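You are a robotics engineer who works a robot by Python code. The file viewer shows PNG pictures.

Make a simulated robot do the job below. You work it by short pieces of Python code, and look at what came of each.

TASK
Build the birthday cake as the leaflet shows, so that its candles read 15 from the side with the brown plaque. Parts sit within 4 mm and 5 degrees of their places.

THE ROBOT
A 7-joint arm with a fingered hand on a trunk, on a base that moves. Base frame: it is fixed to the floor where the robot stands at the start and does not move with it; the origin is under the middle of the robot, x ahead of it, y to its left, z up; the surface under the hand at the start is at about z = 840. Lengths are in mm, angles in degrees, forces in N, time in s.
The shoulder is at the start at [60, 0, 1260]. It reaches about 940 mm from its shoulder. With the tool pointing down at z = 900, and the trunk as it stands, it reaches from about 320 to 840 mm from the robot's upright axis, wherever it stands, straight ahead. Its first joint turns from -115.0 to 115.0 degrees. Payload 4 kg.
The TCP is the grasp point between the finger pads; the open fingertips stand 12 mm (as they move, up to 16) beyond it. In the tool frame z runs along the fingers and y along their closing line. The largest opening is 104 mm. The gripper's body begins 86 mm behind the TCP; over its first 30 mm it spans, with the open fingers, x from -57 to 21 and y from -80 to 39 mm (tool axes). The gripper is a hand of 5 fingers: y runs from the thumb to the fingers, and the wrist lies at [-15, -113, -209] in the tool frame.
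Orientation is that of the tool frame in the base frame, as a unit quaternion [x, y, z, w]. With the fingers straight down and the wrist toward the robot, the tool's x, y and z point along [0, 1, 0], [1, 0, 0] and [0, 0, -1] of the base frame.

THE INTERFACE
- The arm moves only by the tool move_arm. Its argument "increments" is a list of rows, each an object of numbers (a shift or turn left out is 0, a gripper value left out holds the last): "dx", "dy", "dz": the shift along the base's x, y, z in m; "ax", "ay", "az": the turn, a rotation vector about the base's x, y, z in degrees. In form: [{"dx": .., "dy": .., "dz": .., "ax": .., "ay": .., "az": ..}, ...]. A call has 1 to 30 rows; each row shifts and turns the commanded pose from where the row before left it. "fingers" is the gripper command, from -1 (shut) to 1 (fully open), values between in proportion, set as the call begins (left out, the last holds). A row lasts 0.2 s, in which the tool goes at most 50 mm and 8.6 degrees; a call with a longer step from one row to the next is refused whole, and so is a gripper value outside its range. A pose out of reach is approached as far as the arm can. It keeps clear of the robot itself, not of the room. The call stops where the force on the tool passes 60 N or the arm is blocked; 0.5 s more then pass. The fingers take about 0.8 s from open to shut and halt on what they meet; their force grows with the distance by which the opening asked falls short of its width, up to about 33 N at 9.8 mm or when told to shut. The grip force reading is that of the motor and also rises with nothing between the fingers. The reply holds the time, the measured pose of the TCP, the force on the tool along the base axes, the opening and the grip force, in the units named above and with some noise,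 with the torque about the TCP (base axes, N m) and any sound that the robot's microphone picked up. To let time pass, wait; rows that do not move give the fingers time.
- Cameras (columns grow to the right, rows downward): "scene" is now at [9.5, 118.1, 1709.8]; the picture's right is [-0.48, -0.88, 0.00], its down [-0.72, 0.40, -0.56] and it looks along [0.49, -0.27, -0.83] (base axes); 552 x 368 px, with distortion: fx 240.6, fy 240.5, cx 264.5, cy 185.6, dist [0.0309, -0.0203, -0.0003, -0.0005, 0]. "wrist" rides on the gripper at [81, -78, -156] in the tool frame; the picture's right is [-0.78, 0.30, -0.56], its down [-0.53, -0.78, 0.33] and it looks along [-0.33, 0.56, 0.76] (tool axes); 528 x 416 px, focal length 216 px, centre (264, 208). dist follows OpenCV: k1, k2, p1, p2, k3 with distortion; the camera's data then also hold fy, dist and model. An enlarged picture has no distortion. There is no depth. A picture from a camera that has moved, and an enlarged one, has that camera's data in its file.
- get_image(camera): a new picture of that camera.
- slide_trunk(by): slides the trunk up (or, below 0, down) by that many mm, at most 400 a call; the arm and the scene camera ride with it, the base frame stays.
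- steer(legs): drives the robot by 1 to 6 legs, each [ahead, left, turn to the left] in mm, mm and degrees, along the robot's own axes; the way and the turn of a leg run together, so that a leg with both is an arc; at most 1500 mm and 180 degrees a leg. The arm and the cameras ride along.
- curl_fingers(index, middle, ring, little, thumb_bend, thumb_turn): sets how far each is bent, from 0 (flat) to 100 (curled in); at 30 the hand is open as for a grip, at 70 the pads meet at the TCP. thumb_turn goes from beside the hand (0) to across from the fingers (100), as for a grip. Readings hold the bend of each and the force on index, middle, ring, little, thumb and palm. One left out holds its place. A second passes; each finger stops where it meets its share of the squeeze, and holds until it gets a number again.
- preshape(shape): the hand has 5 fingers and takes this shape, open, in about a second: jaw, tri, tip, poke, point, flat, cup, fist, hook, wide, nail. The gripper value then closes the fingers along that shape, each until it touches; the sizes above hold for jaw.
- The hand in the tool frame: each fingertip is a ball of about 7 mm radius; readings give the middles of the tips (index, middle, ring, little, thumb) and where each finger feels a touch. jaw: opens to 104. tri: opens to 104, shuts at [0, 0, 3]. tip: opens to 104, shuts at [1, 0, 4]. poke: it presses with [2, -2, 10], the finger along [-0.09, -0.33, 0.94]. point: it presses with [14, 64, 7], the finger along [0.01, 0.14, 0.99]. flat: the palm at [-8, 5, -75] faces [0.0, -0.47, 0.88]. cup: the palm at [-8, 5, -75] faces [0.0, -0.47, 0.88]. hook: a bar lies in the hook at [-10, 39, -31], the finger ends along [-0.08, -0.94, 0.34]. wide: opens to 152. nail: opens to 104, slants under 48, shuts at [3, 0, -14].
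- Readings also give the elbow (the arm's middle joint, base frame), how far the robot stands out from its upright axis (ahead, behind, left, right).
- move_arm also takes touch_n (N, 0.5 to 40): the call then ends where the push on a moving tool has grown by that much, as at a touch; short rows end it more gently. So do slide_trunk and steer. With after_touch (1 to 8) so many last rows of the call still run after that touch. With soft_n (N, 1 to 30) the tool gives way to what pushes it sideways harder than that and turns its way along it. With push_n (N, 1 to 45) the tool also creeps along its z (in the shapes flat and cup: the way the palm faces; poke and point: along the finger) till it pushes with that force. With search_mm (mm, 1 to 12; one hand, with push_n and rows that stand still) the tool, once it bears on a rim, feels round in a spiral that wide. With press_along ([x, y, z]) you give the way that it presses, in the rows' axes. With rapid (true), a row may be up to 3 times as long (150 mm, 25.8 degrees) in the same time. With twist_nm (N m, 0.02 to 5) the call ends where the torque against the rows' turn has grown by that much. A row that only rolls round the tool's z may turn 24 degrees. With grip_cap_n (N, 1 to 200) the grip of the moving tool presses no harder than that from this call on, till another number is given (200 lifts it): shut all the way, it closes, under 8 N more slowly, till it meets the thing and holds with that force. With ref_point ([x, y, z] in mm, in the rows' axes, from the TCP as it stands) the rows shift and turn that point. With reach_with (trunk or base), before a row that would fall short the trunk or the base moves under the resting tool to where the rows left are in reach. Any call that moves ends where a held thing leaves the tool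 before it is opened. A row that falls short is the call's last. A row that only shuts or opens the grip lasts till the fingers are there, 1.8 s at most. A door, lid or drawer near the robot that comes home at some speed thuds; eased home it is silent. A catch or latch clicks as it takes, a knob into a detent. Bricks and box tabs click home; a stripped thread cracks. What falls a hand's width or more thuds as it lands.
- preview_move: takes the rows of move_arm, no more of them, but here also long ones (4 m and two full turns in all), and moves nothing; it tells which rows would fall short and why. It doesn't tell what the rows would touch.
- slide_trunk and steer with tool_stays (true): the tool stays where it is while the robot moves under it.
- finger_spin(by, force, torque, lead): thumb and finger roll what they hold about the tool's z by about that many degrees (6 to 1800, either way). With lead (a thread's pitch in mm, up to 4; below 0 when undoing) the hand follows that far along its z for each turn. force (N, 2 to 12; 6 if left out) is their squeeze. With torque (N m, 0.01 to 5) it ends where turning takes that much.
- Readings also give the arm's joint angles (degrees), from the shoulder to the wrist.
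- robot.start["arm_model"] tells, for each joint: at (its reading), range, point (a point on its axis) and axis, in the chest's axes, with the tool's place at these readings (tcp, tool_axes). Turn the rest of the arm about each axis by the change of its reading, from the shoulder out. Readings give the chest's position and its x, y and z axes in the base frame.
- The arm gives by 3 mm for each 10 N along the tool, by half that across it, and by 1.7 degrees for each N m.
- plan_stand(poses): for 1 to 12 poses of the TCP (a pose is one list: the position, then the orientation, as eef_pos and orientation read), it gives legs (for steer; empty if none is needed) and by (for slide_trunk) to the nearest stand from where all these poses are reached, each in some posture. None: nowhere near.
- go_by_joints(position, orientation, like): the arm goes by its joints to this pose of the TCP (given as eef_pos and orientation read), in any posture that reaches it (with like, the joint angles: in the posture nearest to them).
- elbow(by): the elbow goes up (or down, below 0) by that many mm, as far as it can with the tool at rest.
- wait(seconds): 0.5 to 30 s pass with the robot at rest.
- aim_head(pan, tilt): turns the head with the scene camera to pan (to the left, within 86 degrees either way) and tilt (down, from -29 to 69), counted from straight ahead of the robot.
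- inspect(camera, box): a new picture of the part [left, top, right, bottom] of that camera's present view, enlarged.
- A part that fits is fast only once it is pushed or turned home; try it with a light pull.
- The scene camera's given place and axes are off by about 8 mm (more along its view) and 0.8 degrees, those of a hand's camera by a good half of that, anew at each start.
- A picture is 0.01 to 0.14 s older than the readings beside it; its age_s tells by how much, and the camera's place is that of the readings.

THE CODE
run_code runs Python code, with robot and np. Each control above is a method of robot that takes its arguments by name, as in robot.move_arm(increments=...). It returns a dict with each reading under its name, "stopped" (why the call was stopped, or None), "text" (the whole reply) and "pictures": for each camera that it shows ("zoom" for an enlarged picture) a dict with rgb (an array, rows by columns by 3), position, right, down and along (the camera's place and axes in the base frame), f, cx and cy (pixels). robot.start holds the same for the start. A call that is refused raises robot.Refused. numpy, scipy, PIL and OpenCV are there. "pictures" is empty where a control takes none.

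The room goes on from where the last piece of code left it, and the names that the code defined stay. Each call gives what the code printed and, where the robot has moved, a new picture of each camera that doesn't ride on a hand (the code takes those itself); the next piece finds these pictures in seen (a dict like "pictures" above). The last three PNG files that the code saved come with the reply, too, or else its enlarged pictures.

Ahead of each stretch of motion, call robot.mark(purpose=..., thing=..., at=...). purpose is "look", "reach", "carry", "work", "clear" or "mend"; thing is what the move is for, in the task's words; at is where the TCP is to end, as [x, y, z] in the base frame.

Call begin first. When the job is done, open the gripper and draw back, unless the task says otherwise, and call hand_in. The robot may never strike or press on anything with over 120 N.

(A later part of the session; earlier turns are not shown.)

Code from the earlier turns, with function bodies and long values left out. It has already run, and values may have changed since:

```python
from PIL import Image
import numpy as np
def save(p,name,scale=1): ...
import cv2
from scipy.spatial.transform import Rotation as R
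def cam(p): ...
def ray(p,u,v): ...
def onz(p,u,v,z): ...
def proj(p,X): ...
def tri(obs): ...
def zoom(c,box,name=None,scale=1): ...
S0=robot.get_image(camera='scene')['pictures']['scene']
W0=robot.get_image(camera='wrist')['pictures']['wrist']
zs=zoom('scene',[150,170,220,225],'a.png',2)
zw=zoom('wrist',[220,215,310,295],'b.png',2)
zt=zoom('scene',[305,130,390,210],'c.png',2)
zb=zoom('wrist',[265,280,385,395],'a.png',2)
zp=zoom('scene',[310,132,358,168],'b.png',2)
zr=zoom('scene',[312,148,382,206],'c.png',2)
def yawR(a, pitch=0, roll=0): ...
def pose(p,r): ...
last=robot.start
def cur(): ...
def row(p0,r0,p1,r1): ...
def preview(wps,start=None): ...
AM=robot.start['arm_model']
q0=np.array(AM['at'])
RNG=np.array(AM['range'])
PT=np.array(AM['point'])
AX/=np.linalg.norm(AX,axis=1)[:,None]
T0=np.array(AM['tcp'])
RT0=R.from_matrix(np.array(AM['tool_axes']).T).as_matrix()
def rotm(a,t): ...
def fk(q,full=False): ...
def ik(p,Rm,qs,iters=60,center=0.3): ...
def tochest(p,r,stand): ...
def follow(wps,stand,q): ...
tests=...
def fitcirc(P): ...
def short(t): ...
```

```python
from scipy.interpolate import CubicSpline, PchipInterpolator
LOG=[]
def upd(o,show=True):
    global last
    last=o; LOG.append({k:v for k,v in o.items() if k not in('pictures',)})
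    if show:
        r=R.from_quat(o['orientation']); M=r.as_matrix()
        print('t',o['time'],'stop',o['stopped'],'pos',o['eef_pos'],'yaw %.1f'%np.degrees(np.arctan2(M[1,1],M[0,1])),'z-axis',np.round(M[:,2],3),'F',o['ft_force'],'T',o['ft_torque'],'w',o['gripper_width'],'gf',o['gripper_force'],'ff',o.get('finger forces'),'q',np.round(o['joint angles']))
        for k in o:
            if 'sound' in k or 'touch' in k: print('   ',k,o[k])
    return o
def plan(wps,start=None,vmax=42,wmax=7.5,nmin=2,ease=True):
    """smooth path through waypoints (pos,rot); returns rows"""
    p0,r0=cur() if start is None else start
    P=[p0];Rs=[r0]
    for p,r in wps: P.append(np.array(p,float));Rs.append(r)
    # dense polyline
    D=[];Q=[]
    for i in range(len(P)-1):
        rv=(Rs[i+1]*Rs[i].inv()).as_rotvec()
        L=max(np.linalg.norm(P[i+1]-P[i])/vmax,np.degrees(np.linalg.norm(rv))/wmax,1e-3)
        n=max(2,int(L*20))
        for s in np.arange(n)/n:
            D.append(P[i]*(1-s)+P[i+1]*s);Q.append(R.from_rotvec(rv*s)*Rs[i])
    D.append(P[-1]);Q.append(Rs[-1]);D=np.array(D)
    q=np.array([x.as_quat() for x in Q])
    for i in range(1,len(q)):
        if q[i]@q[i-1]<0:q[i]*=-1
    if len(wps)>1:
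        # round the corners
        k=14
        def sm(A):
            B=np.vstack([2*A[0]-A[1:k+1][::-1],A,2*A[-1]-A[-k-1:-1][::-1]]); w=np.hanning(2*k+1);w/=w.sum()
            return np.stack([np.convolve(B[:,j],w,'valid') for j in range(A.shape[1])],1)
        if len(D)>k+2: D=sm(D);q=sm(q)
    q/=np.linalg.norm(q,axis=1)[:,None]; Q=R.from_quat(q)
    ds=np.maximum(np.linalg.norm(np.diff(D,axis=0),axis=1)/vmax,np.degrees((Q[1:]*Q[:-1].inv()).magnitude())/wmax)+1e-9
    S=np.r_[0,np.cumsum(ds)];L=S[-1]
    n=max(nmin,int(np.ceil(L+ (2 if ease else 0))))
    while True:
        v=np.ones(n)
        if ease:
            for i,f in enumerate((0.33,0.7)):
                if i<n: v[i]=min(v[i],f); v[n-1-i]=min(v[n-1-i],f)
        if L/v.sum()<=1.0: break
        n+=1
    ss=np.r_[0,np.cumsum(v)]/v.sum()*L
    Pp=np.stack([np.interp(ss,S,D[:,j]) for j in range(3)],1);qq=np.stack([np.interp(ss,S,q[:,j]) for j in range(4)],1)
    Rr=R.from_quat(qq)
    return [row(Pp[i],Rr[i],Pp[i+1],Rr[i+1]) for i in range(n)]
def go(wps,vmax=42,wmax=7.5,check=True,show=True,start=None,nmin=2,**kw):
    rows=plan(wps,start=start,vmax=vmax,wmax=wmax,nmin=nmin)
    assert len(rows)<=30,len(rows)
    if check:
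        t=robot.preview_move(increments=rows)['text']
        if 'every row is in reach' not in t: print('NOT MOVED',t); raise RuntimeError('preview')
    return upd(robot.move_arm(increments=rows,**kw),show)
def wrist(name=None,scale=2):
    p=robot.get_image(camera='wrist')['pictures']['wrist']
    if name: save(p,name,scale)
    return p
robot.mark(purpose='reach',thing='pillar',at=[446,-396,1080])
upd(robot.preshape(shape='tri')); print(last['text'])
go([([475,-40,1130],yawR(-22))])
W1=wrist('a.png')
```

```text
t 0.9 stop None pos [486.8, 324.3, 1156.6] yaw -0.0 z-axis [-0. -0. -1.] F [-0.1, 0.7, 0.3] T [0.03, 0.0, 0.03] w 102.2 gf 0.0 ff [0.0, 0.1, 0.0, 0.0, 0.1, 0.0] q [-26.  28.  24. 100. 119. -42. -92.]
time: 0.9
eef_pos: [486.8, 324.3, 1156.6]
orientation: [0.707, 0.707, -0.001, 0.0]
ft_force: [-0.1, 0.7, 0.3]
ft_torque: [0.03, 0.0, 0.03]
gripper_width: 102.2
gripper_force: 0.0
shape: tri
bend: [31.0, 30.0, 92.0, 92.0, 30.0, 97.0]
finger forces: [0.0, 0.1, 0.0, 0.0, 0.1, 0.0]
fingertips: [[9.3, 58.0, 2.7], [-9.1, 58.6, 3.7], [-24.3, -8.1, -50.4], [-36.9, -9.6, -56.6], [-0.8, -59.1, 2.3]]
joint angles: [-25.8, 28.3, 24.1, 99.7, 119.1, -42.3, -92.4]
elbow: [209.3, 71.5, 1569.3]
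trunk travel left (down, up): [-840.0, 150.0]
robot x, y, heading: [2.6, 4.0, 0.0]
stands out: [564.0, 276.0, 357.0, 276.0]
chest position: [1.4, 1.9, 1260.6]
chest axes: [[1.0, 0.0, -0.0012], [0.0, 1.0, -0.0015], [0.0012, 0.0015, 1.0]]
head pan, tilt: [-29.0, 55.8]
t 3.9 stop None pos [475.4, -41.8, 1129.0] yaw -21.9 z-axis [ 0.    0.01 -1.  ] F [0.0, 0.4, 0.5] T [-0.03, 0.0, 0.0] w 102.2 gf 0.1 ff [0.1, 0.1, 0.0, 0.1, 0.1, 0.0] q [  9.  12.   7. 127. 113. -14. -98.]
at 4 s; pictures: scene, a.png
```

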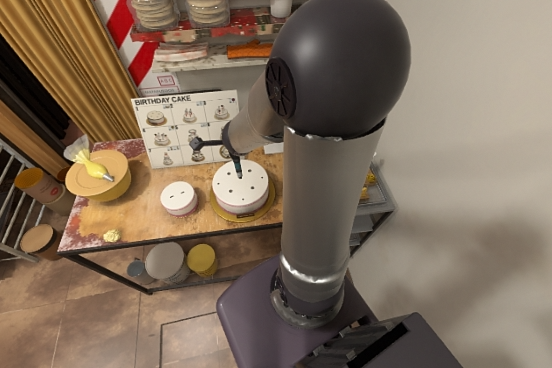

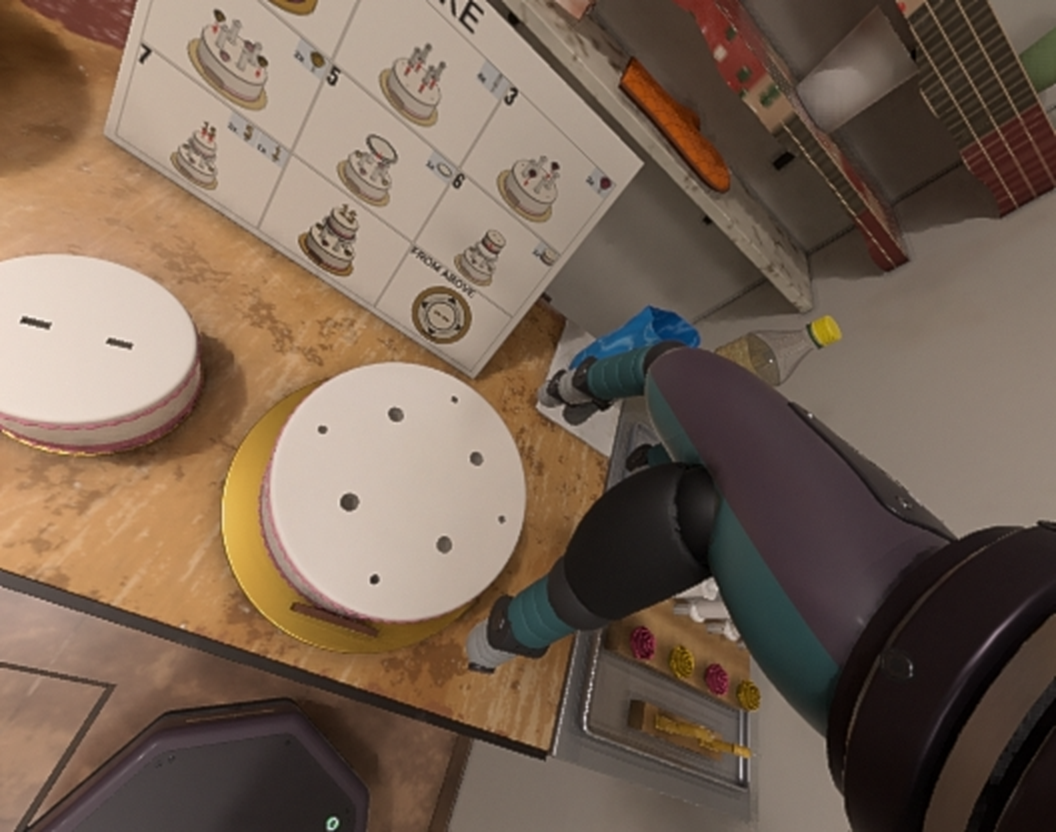

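```python
def montage(ims,name,cols=2,scale=1):
    h=max(i.shape[0] for i in ims);w=max(i.shape[1] for i in ims);rows=(len(ims)+cols-1)//cols
    M=np.zeros((rows*h,cols*w,3),np.uint8)
    for k,i in enumerate(ims): M[(k//cols)*h:(k//cols)*h+i.shape[0],(k%cols)*w:(k%cols)*w+i.shape[1]]=i
    im=Image.fromarray(M)
    if scale!=1: im=im.resize((int(im.width*scale),int(im.height*scale)),Image.LANCZOS)
    im.save(name)
def wz(u,v,w=44): return zoom('wrist',[u-w,v-w*0.79,u+w,v+w*0.79])['rgb']
montage([wz(215,42),wz(272,90),wz(122,36),wz(190,85)],'a.png',2,1.4)
montage([wz(245,128),wz(108,76),wz(165,120),wz(220,153)],'b.png',2,1.4)
zoom('scene',[130,88,245,170],'c.png',2.5);
```

```text
at 4 s; pictures: a.png, b.png, c.png
```

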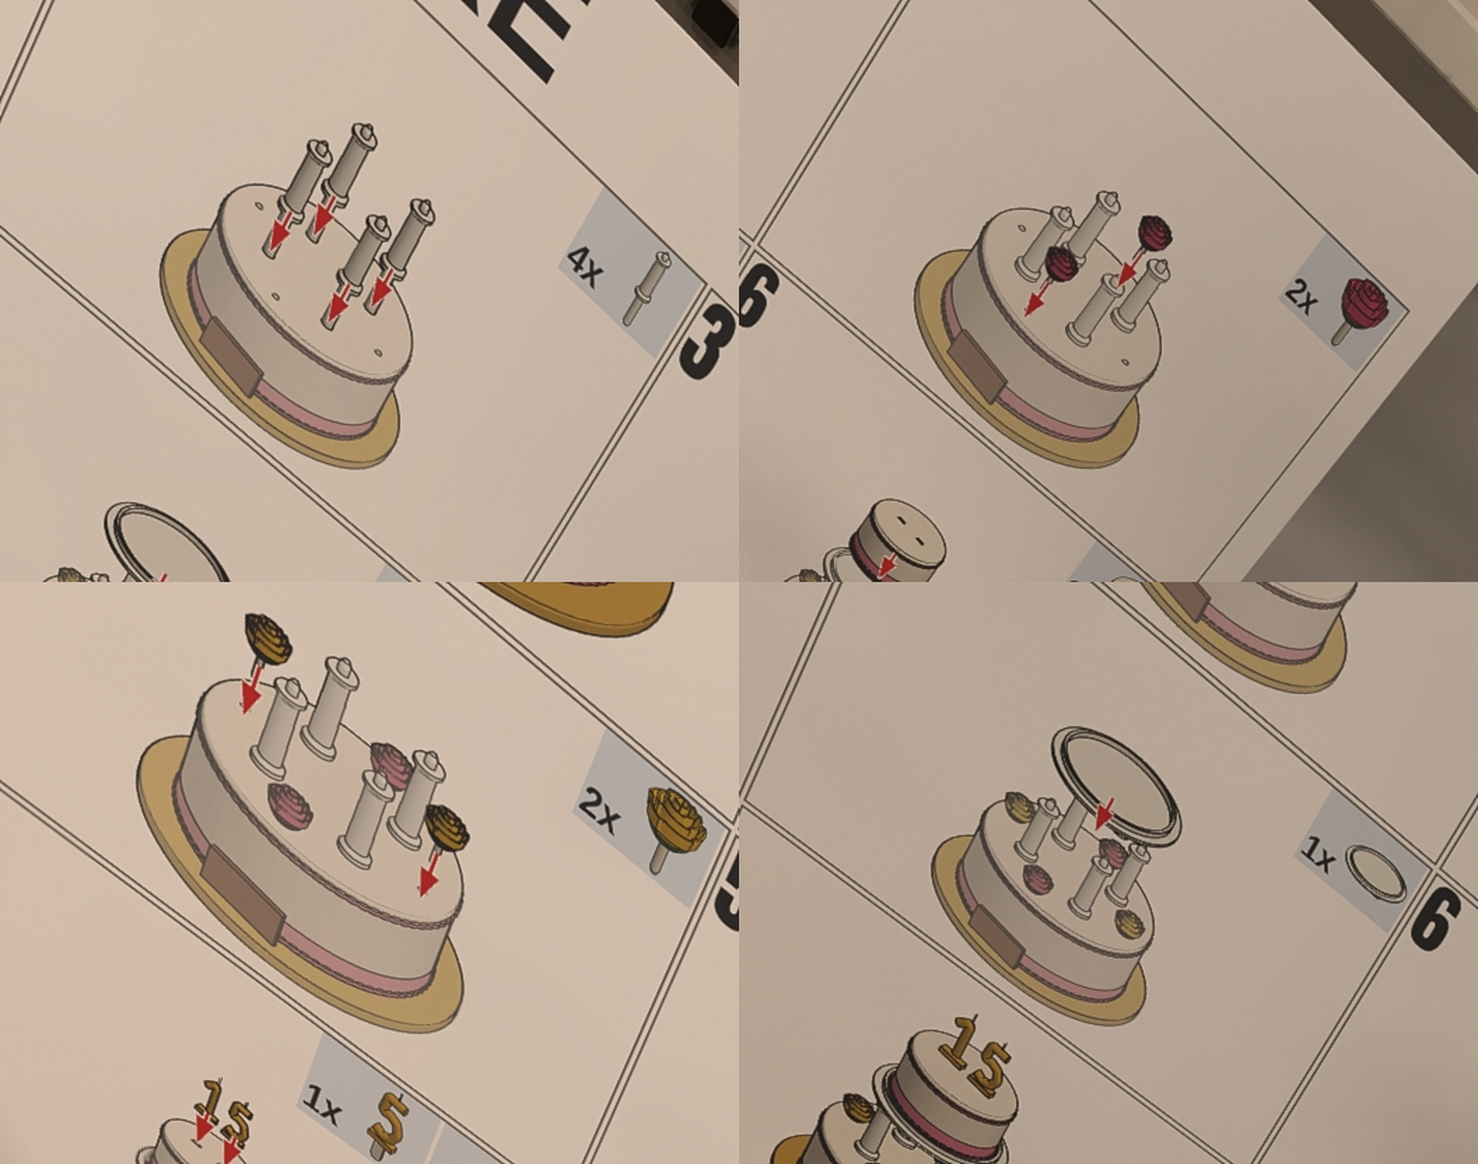

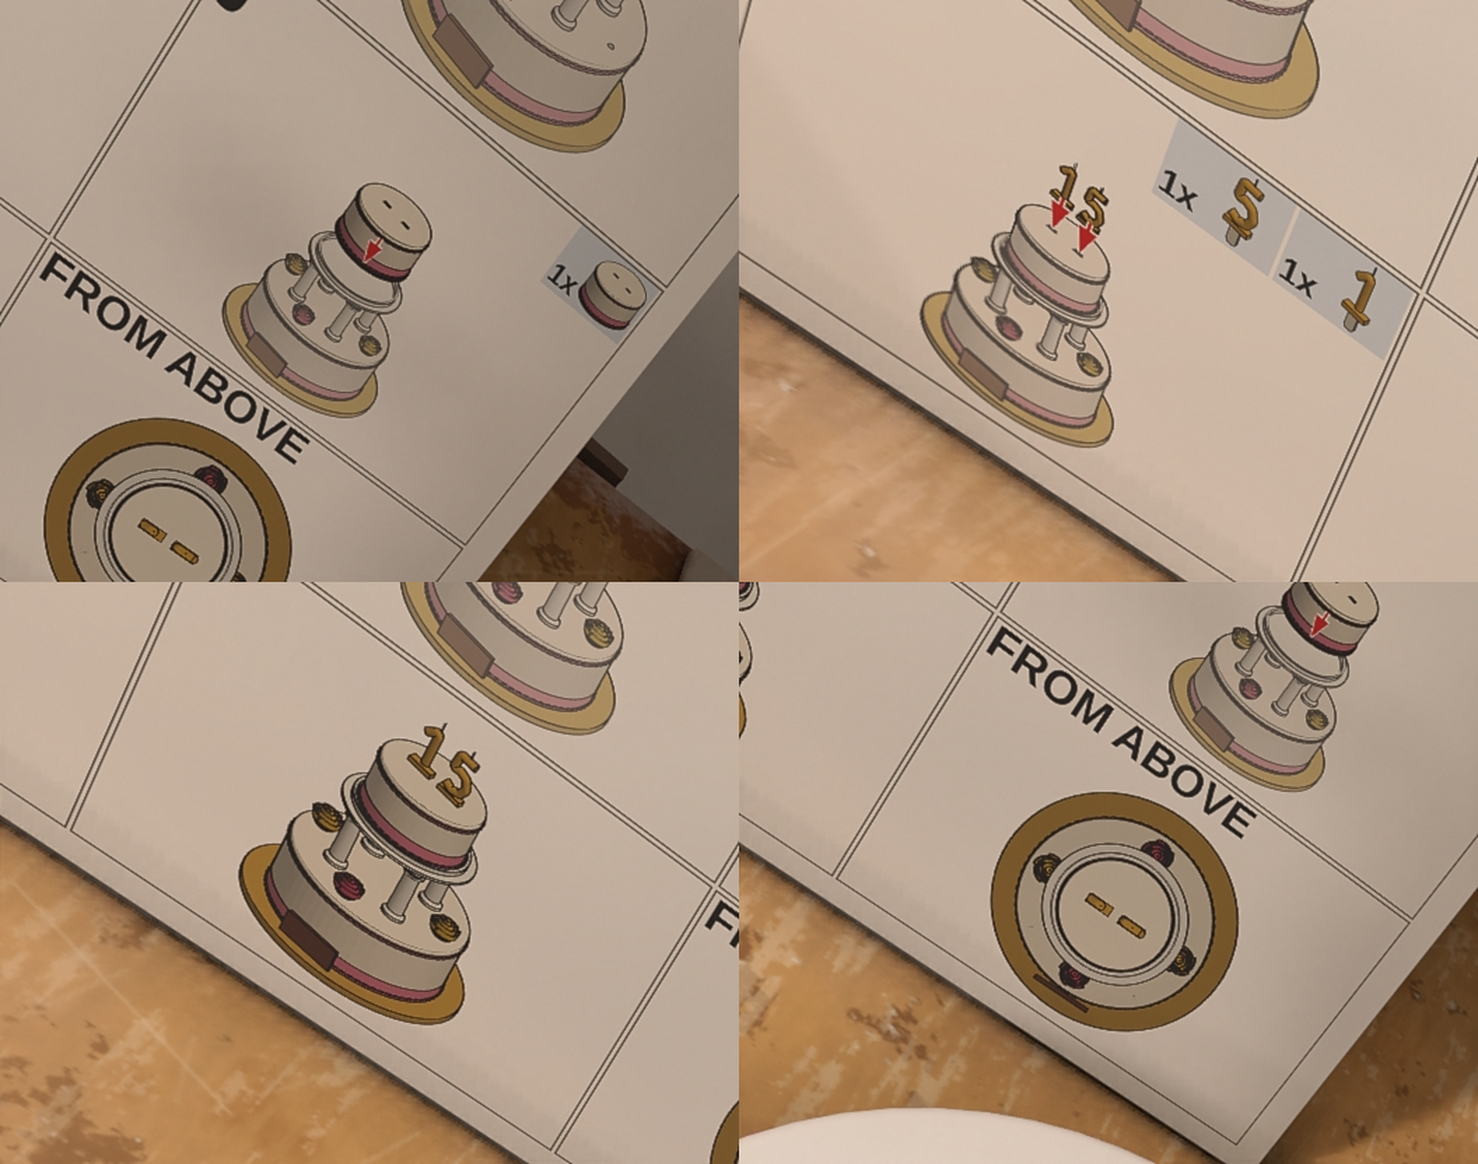

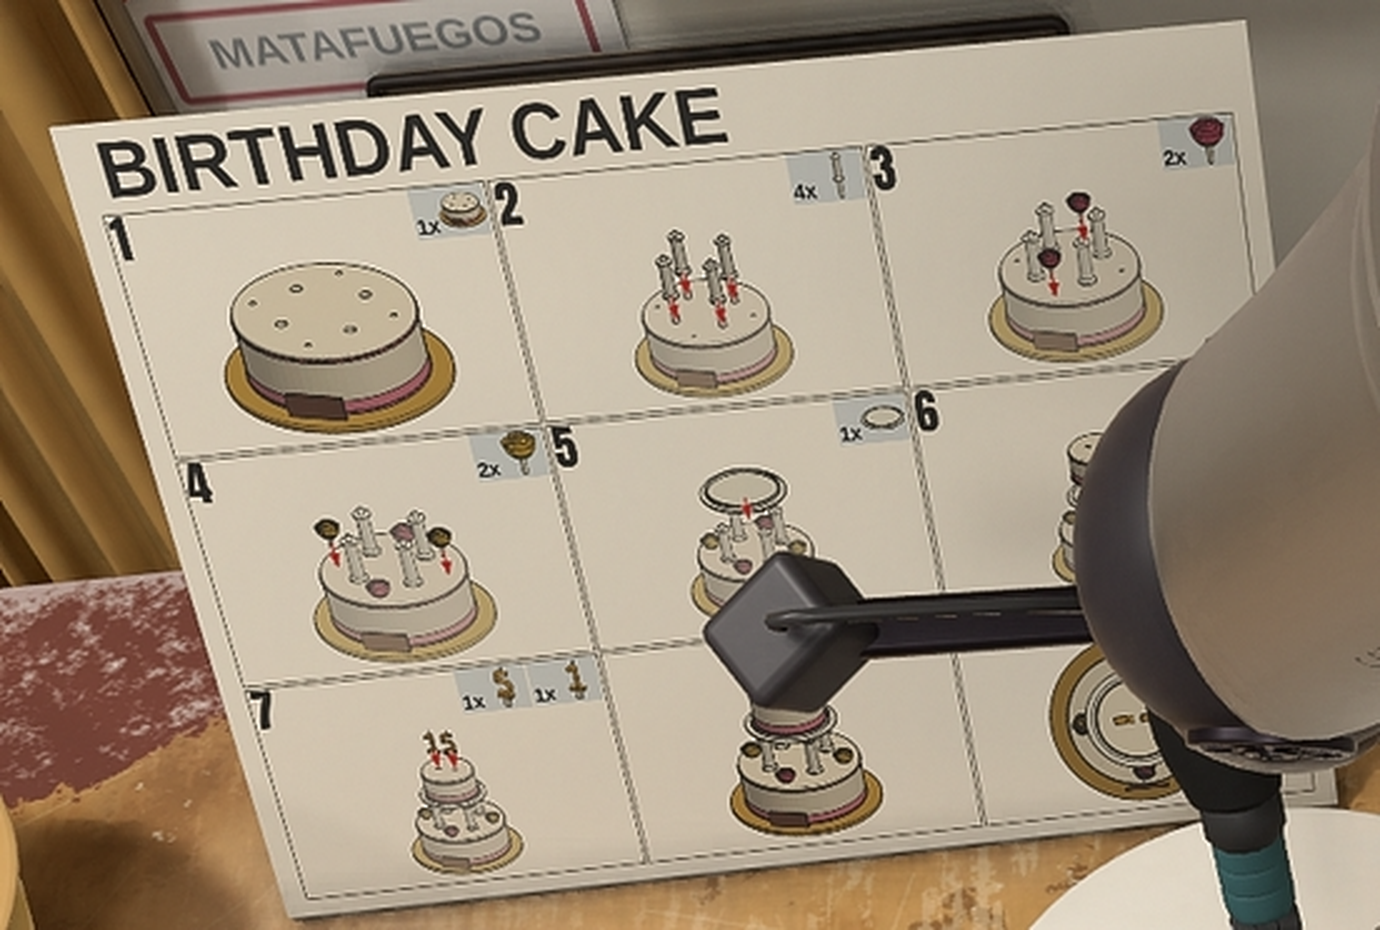

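```python
import time, pickle
def hires(c,k=3,box=None):
    W,H=(528,416) if c=='wrist' else (552,368)
    if box is None: box=[0,0,W,H]
    base=robot.get_image(camera=c)['pictures'][c]
    l,t,r_,b=box; w=W/k*0.94;h=H/k*0.94
    nx=int(np.ceil((r_-l)/w));ny=int(np.ceil((b-t)/h))
    out=dict(position=base['position'],right=base['right'],down=base['down'],along=base['along'],f=base['f']*k,cx=(base['cx']-l)*k,cy=(base['cy']-t)*k,kind=c)
    CW,CH=int((r_-l)*k),int((b-t)*k); acc=np.zeros((CH,CW,3),np.float32);ws=np.zeros((CH,CW),np.float32)
    for i in range(nx):
        for j in range(ny):
            u=l+(i+.5)*(r_-l)/nx;v=t+(j+.5)*(b-t)/ny
            u=np.clip(u,W/k/2,W-W/k/2);v=np.clip(v,H/k/2,H-H/k/2)
            z=zoom(c,[u-W/k/2,v-H/k/2,u+W/k/2,v+H/k/2])
            s=out['f']/z['f']
            A=np.array([[s,0,(0.5-z['cx'])*s+out['cx']-0.5],[0,s,(0.5-z['cy'])*s+out['cy']-0.5]])
            hh,ww=z['rgb'].shape[:2]
            wt=np.minimum(np.minimum(np.arange(hh),np.arange(hh)[::-1])[:,None],np.minimum(np.arange(ww),np.arange(ww)[::-1])[None,:]).astype(np.float32)
            wt=np.clip(wt-1,0,12)
            wi=cv2.warpAffine(wt,A,(CW,CH)); acc+=cv2.warpAffine(z['rgb'].astype(np.float32),A,(CW,CH),flags=cv2.INTER_CUBIC)*wi[...,None]; ws+=wi
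    out['rgb']=np.clip(acc/np.maximum(ws,1e-6)[...,None],0,255).astype(np.uint8)
    out['tcp']=np.array(last['eef_pos']);out['quat']=np.array(last['orientation'])
    return out
t=time.time()
H1=hires('wrist',3); print(time.time()-t)
HS1=hires('scene',4,[50,85,300,260]); print(time.time()-t)
save(H1,'a.png'); save(HS1,'b.png')
print([np.round(robot.get_image(camera='wrist')['pictures']['wrist']['position'],2) for i in range(3)])
np.set_printoptions(precision=4); print(cam(H1)); np.set_printoptions(precision=2)
```

```text
14.135212182998657
18.229069232940674
[array([ 431.7,   61.5, 1283.8]), array([ 431.7,   61.5, 1283.8]), array([ 431.7,   61.5, 1283.8])]
{'position': array([ 431.7,   61.5, 1283.8]), 'right': array([-0.013 , -0.8335,  0.5524]), 'down': array([-0.9192, -0.2074, -0.3349]), 'along': array([ 0.3937, -0.5121, -0.7634]), 'f': 648.5999999999999, 'cx': 792.0, 'cy': 624.0, 'kind': 'wrist', 'tcp': array([ 475.4,  -41.8, 1129. ]), 'quat': array([ 0.828,  0.56 ,  0.003, -0.002])}
at 4 s; pictures: a.png, b.png
```

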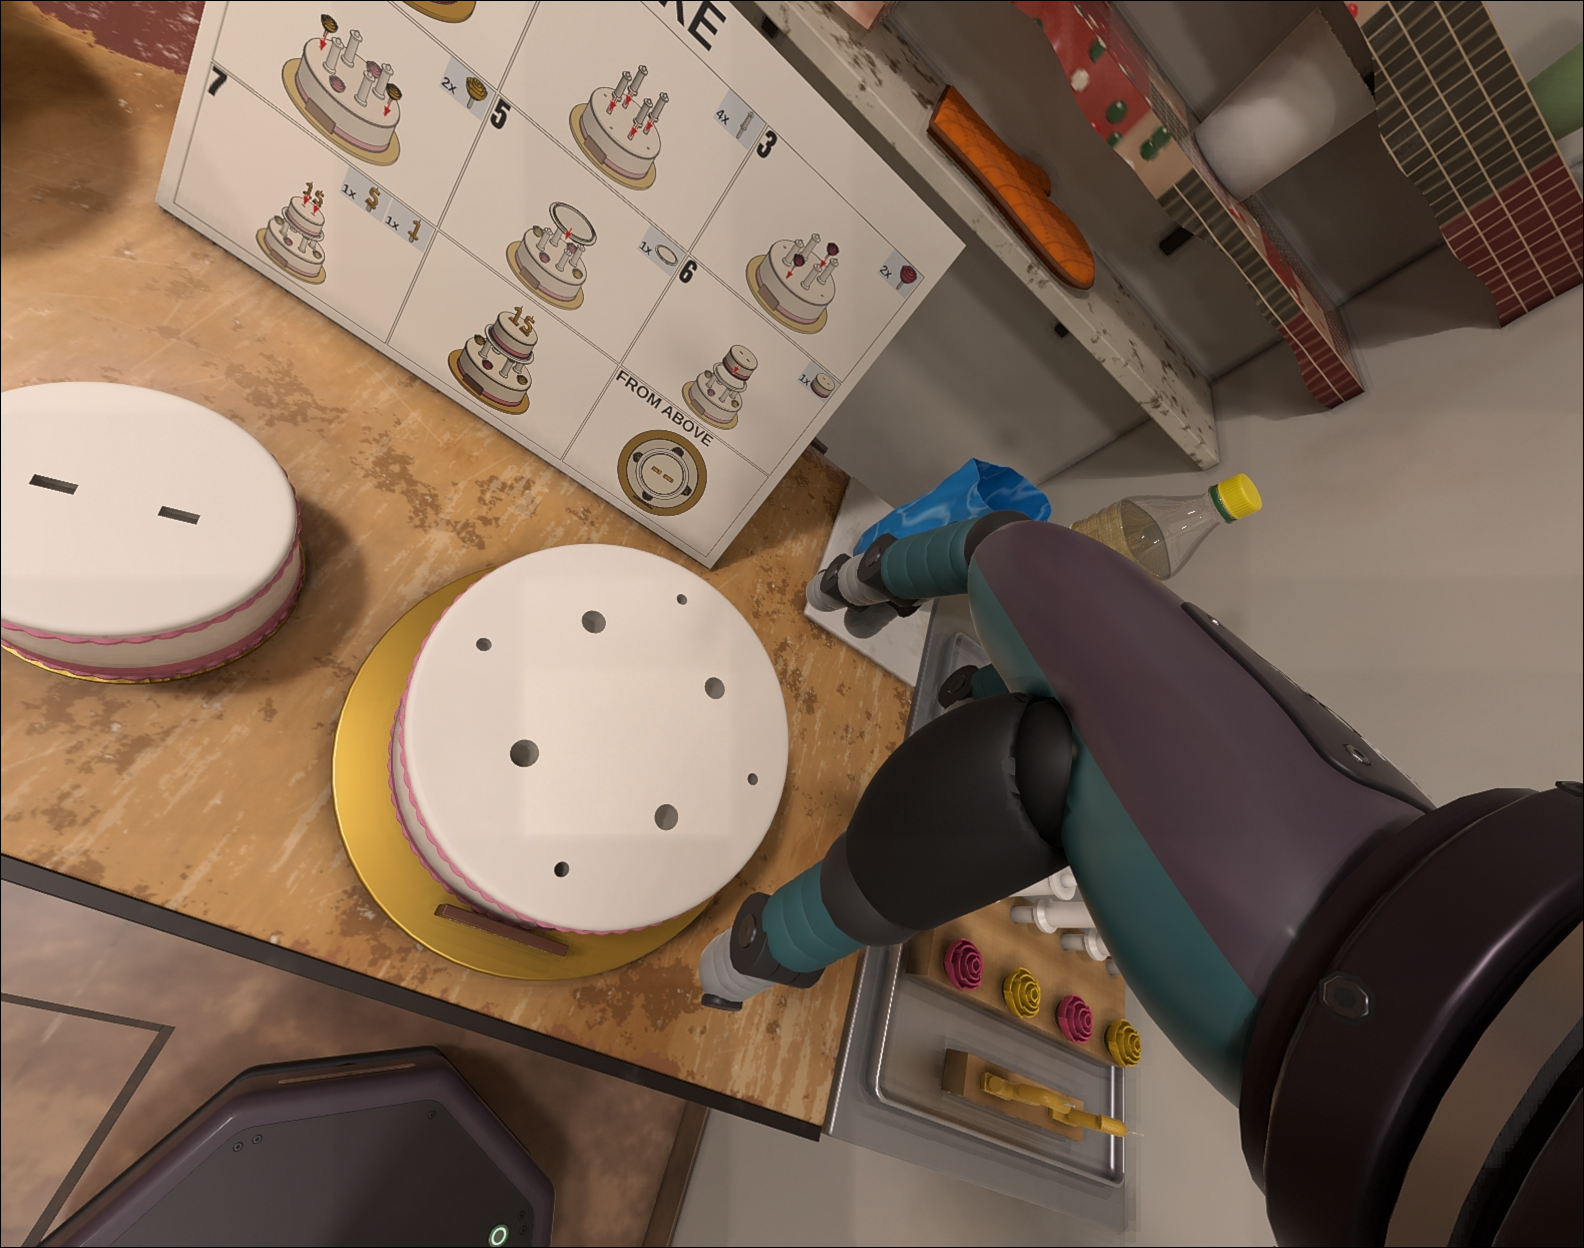

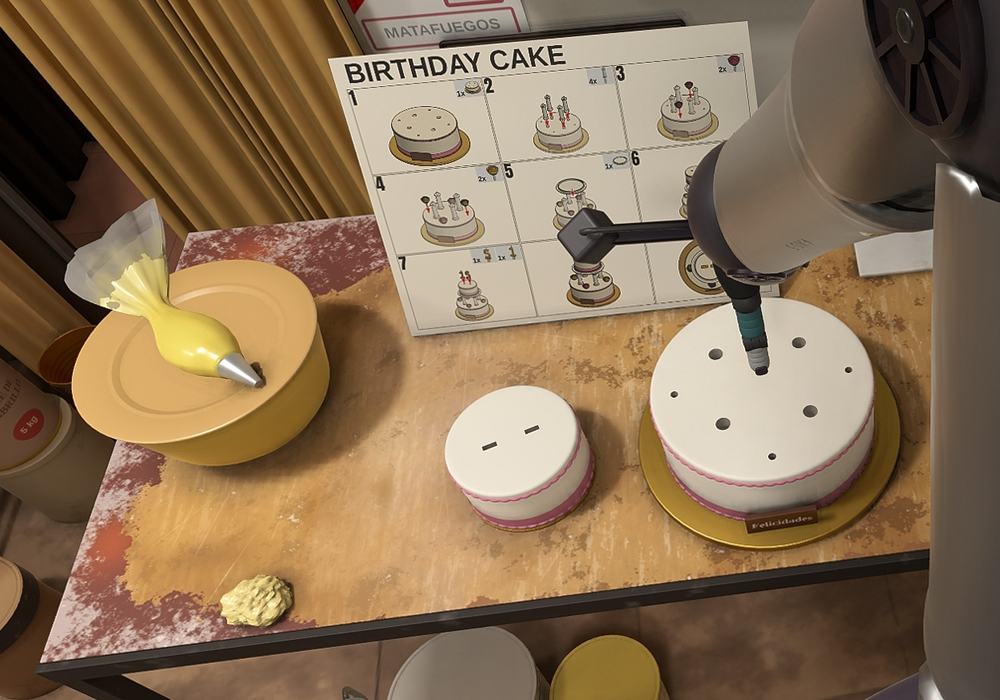

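```python
from scipy import ndimage as ndi
def blob(p,u,v,rad=22):
    """centre of a dark hole on a bright ground"""
    g=cv2.cvtColor(p['rgb'],cv2.COLOR_RGB2GRAY).astype(float)
    u0,v0=max(0,int(u-rad)),max(0,int(v-rad)); w=g[v0:int(v+rad),u0:int(u+rad)]
    k=4; w=cv2.resize(w,None,fx=k,fy=k,interpolation=cv2.INTER_CUBIC)
    bg=np.median(np.r_[w[0],w[-1],w[:,0],w[:,-1]])
    m=w<bg-30; lab,n=ndi.label(m)
    c=np.array([(v-v0)*k,(u-u0)*k]); cs=ndi.center_of_mass(m,lab,range(1,n+1)); sz=ndi.sum(m,lab,range(1,n+1))
    i=np.argmin([np.linalg.norm(np.array(x)-c)+(1e3 if s<60 else 0) for x,s in zip(cs,sz)])+1
    m=ndi.binary_fill_holes(lab==i)
    inner=ndi.binary_erosion(m,iterations=6)
    if inner.sum()>5:
        idx=ndi.distance_transform_edt(~inner,return_distances=False,return_indices=True); loc=w[idx[0],idx[1]]
        m=(ndi.binary_dilation(m,iterations=4)&(w<(bg+loc)/2))|inner
    ys,xs=np.nonzero(m)
    cnt=max(cv2.findContours(m.astype(np.uint8),cv2.RETR_EXTERNAL,cv2.CHAIN_APPROX_NONE)[0],key=len)[:,0]
    return np.array([(xs.mean()+.5)/k+u0,(ys.mean()+.5)/k+v0]),(cnt+.5)/k+[u0,v0]
OBS={}  # name -> list of (cam,u,v)
def add(n,p,u,v): OBS.setdefault(n,[]).append((cam(p),float(u),float(v)))
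for p in (zb,zw,W0): p['kind']='wrist'
for p in (zs,zr,zp,zt,S0): p['kind']='scene'
zc=zoom('scene',[205,155,275,222]); zc['kind']='scene'
names=['FL','BR','FR','BL','rF','rR','rB','rL','sL','sR']
h1=dict(FL=(524,753),BR=(714,688),FR=(666,817),BL=(593,621),rF=(561,869),rR=(752,779),rB=(682,599),rL=(483,644),sL=(53,484),sR=(179,515))
hs=dict(FL=(722,424),BR=(798,342),FR=(810,411),BL=(715,354),rF=(772,456),rR=(848,369),rL=(674,394),sL=(489,445),sR=(531,429))
h0=dict(FL=(540,360),BR=(769,303),FR=(701,543),rF=(575,596),rR=(814,506),rB=(733,115))
CN={}
for n,(u,v) in h1.items(): c,CN[n]=blob(H1,u,v,34 if n[0]=='s' else 22); add(n,H1,*c)
for n,(u,v) in hs.items():
    o,d=ray(HS1,u,v)
    if n[0]=='s': pp=zs
    else: pp=zc
    uv=proj(pp,o+d*900)[0]; c,_=blob(pp,*uv,22 if n[0]=='s' else 16); add(n,pp,*c)
for n,(u,v) in h0.items(): c,_=blob(zb,u/2,v/2,18); add(n,zb,*c)
for n,(u,v) in dict(sL=(500,343),sR=(645,439)).items(): c,_=blob(zw,u/2,v/2,24); add(n,zw,*c)
for n in names:
    X,e=tri(OBS[n]); w=[o for o in OBS[n] if o[0]['kind']=='wrist']
    print(n,X,e, tri(w) if len(w)>1 else '', 'r',fitcirc([onz(H1,u,v,X[2]) for u,v in CN[n]])[1].round(2))
print(cam(zc),cam(zs))
```

```text
FL [505.6   -9.93 936.22] [3.81, 4.3, 1.48] (array([504.23,  -7.25, 936.73]), [1.75, 1.75]) r 6.89
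BR [ 558.58 -118.24  934.02] [4.51, 4.53, 0.56] (array([ 555.91, -113.03,  936.93]), [1.77, 1.77]) r 6.89
FR [478.44 -89.67 935.77] [3.97, 4.22, 1.1] (array([477.01, -85.59, 937.77]), [1.65, 1.65]) r 6.89
BL [577.32 -35.08 948.6 ] [4.11, 4.11]  r 6.61
rF [450.41 -35.1  936.69] [3.49, 3.96, 1.49] (array([449.39, -32.35, 937.45]), [1.62, 1.62]) r 3.52
rR [ 504.23 -145.98  934.61] [4.31, 4.33, 0.68] (array([ 502.19, -140.19,  937.93]), [1.65, 1.65]) r 3.5
rB [611.08 -88.23 936.05] [1.83, 1.83] (array([611.08, -88.23, 936.05]), [1.83, 1.83]) r 3.47
rL [549.06  19.69 955.71] [2.95, 2.95]  r 3.34
sL [605.54 195.14 913.64] [3.89, 4.91, 2.31] (array([604.39, 197.28, 912.34]), [1.9, 1.9]) r 5.08
sR [604.3  153.34 913.34] [3.99, 4.94, 2.12] (array([602.98, 155.53, 912.44]), [1.88, 1.88]) r 5.12
{'position': array([   9.1,  116.4, 1709.9]), 'right': array([-0.48, -0.88,  0.  ]), 'down': array([-0.72,  0.4 , -0.56]), 'along': array([ 0.49, -0.27, -0.83]), 'f': 1337.1, 'cx': 411.5, 'cy': 170.1, 'age_s': 0.049, 'kind': 'scene'} {'position': array([   9.5,  118.1, 1709.8]), 'right': array([-0.48, -0.88,  0.  ]), 'down': array([-0.72,  0.4 , -0.56]), 'along': array([ 0.49, -0.27, -0.83]), 'f': 1631.6, 'cx': 811.9, 'cy': 105.5, 'age_s': 0.048, 'kind': 'scene'}
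at 4 s; pictures: 107_zoom.png
```

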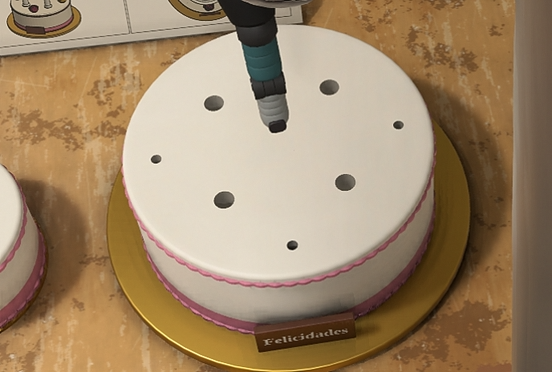

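```python
a=zoom('wrist',[290,285,390,385],'a.png',2); a['kind']='wrist'; zq=a
b=zoom('wrist',[370,90,470,175],'b.png',2)
im=Image.fromarray(S0['rgb']).crop((290,0,410,120)).resize((960,960),Image.LANCZOS); im.save('c.png')
print(cam(a),cam(b))
```

```text
{'position': array([ 431.7,   61.5, 1283.8]), 'right': array([-0.01, -0.83,  0.55]), 'down': array([-0.92, -0.21, -0.33]), 'along': array([ 0.39, -0.51, -0.76]), 'f': 899.3, 'cx': -52.2, 'cy': -320.3, 'age_s': 0.023, 'kind': 'wrist'} {'position': array([ 431.7,   61.5, 1283.8]), 'right': array([-0.01, -0.83,  0.55]), 'down': array([-0.92, -0.21, -0.33]), 'along': array([ 0.39, -0.51, -0.76]), 'f': 1058.0, 'cx': -499.5, 'cy': 577.5, 'age_s': 0.023}
at 4 s; pictures: a.png, b.png, c.png
```

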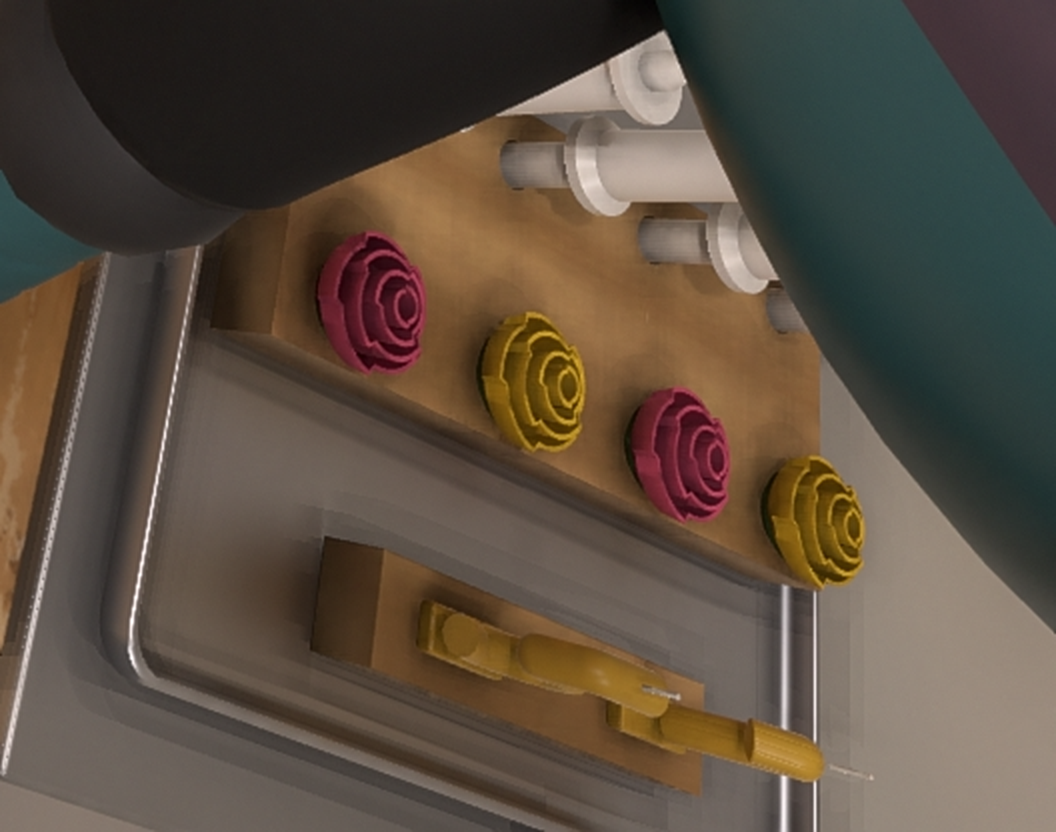

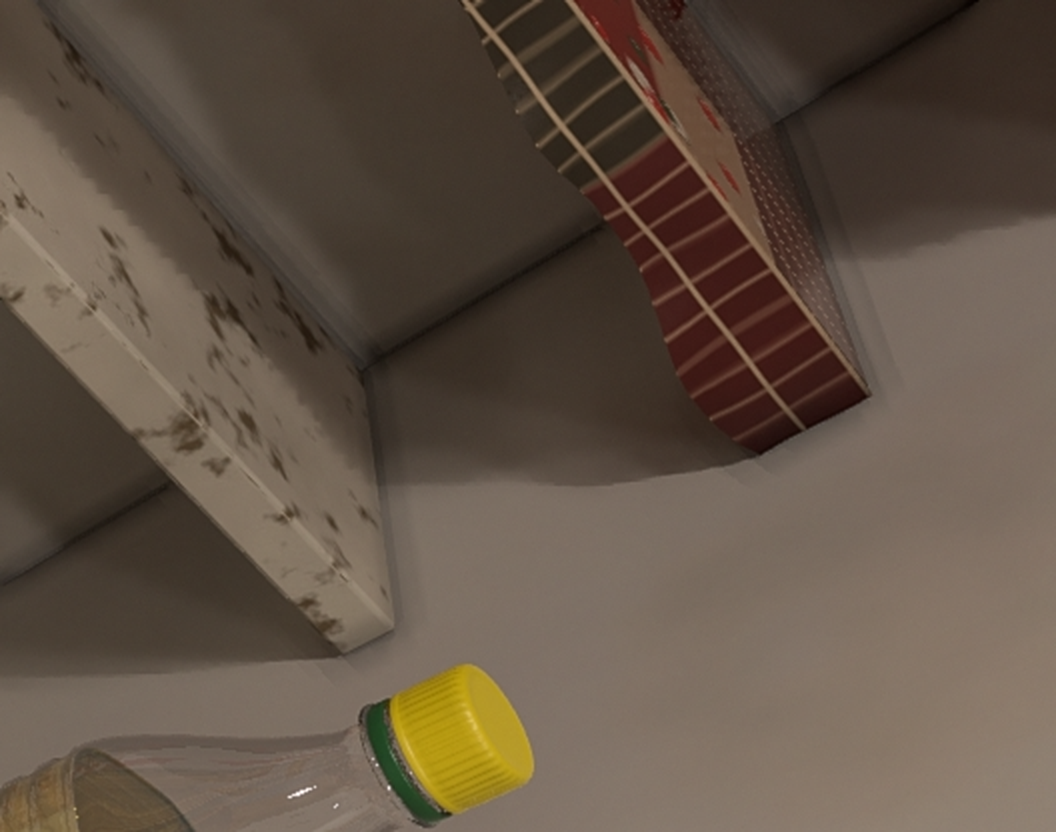

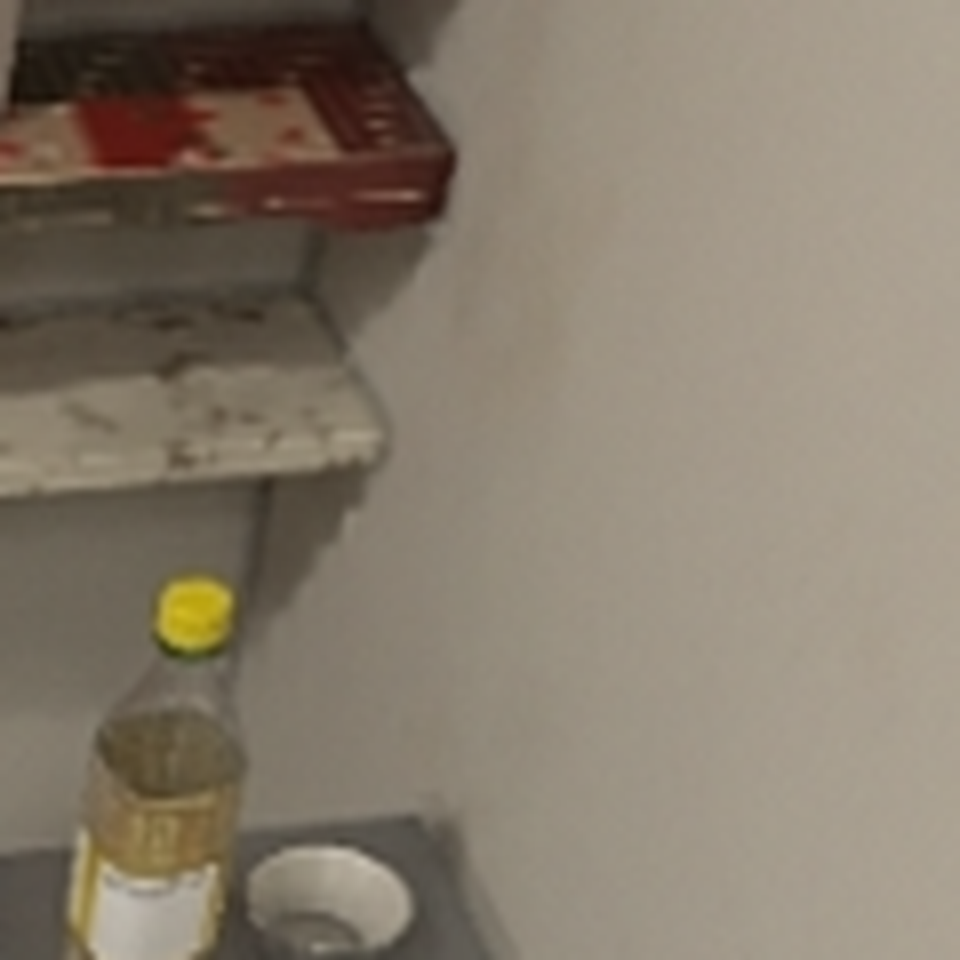

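```python
b['kind']='wrist'
nw=np.array([-0.368,-0.93,0])
for (u,v),(s,t) in [((392,628),(386,432)),((368,370),(308,295)),((869,394),(455,152))]:
    X,e=tri([(b,u/2,v/2),(S0,290+s/8,t/8)]);print(X,e,X@nw)
pairs=dict(ro1=((405,307),(258,436)),ro2=((569,385),(465,412)),ro3=((716,459),(671,389)),ro4=((850,525),(873,365)),
 rkA=((271,334),(186,532)),rkA0=((212,327),(175,572)),cbA=((372,668),(411,692)),cbB=((384,548),(386,617)),cbC=((702,795),(840,636)),cbD=((704,685),(809,565)),
 wick5=((680,696),(557,519)),wick1=((873,777),(817,487)))
for n,((u,v),(s,t)) in pairs.items():
    add(n,zq,u/2,v/2);add(n,zr,s/2,t/2); X,e=tri(OBS[n]);print(n,X,e,round(X@nw))
print('pillar1 top',tri([(zq,675/2,68/2),(zr,256/2,117/2)]))
```

```text
[1054.92 -957.91  965.24] [2.89, 2.89] 502.6497379909276
[ 1249.37 -1033.52   966.78] [0.85, 0.85] 501.40857092858283
[1045.32 -945.76 1151.63] [1.91, 1.91] 494.88412618143246
ro1 [ 386.84 -370.71  894.28] [4.6, 4.6] 202
ro2 [ 362.79 -436.03  893.57] [4.1, 4.1] 272
ro3 [ 338.11 -501.48  892.34] [4.12, 4.12] 342
ro4 [ 313.94 -566.72  891.3 ] [4.19, 4.19] 412
rkA [ 379.81 -342.89  868.93] [4.17, 4.17] 179
rkA0 [ 379.79 -343.97  843.91] [4.28, 4.28] 180
cbA [ 297.97 -370.43  867.49] [3.54, 3.54] 235
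cbB [ 324.14 -381.62  865.89] [3.78, 3.78] 236
cbC [ 248.4  -503.44  866.79] [3.54, 3.54] 377
cbD [ 273.79 -514.25  865.6 ] [3.61, 3.61] 377
wick5 [ 300.1  -405.84  937.28] [3.36, 3.36] 267
wick1 [ 271.34 -482.28  936.81] [3.43, 3.43] 349
pillar1 top (array([ 446.85, -395.41,  974.56]), [4.72, 4.72])
at 4 s; pictures: none, as the robot has not moved
```

```python
robot.mark(purpose='reach',thing='pillar',at=[446,-395,1030])
go([([455,-300,1100],yawR(-42)),([446,-395,1030],yawR(-45))],fingers=0.1)
print(last['fingertips'])
H2=hires('wrist',3); save(H2,'a.png')
```

```text
t 7.5 stop None pos [448.6, -394.2, 1031.8] yaw -45.1 z-axis [-0.   -0.01 -1.  ] F [-0.4, -0.1, 0.4] T [0.0, 0.02, 0.03] w 56.6 gf 0.1 ff [0.0, 0.0, 0.0, 0.1, 0.0, 0.0] q [  46.   41.   -2.  102.  113.    2. -114.]
[[9.0, 35.6, 4.7], [-7.5, 36.5, 3.8], [-24.8, -7.2, -55.1], [-36.6, -7.4, -62.5], [0.0, -36.0, 3.1]]
at 8 s; pictures: scene, a.png
```

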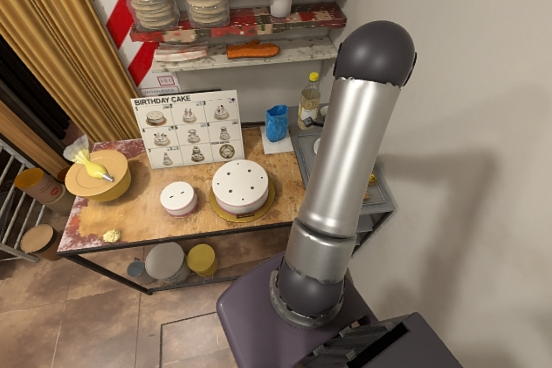

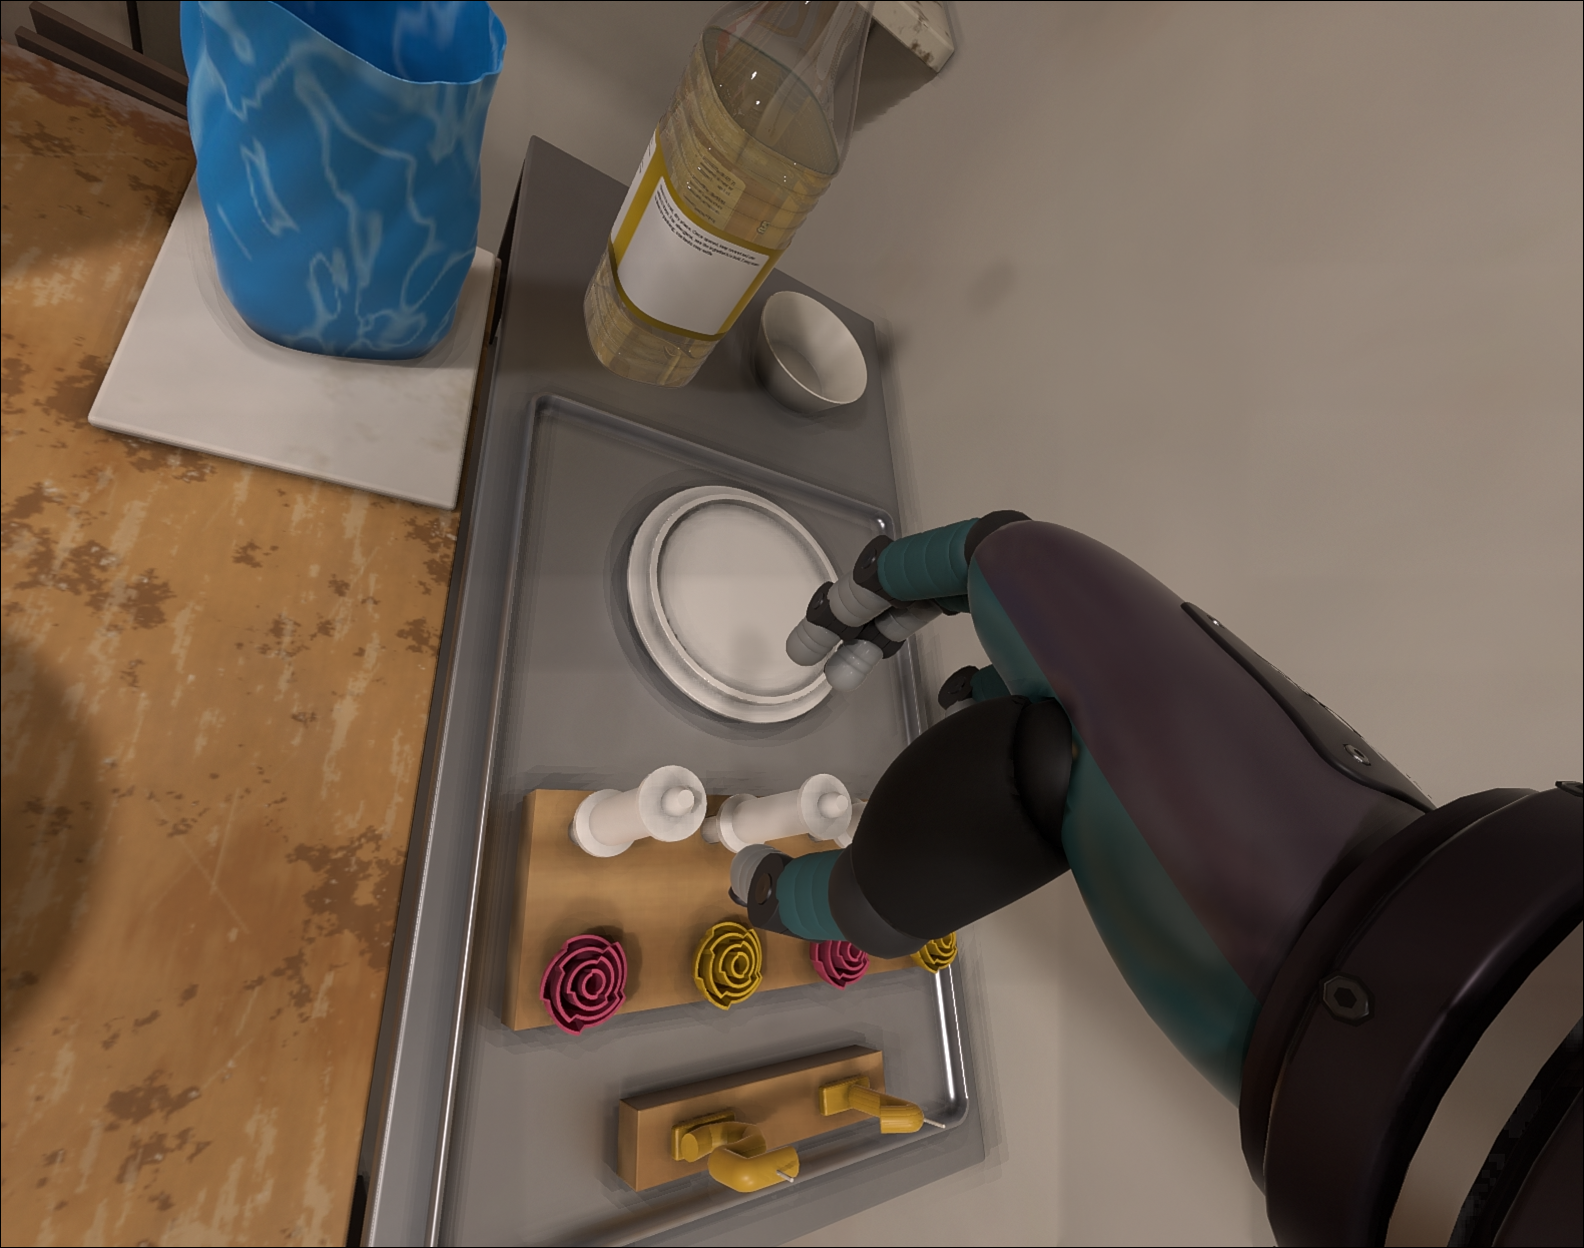

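```python
HS2=hires('scene',4,[50,85,330,260]); save(HS2,'c.png')
z2a=zoom('wrist',[165,235,305,350],'a.png',3); z2a['kind']='wrist'
z2b=zoom('wrist',[195,305,335,410],'b.png',3); z2b['kind']='wrist'
print(cam(z2a),cam(HS2))
```

```text
{'position': array([ 449.4, -284.6, 1186.6]), 'right': array([-0.34, -0.75,  0.56]), 'down': array([-0.93,  0.17, -0.33]), 'along': array([ 0.15, -0.63, -0.76]), 'f': 782.0, 'cx': 368.9, 'cy': -97.7, 'age_s': 0.023, 'kind': 'wrist'} {'position': array([   9.4,  114.4, 1709.8]), 'right': array([-0.48, -0.88,  0.  ]), 'down': array([-0.72,  0.4 , -0.56]), 'along': array([ 0.49, -0.27, -0.83]), 'f': 962.4, 'cx': 858.0, 'cy': 402.4, 'kind': 'scene', 'tcp': array([ 448.6, -394.2, 1031.8]), 'quat': array([ 0.92,  0.38, -0.  ,  0.  ])}
at 8 s; pictures: c.png, a.png, b.png
```

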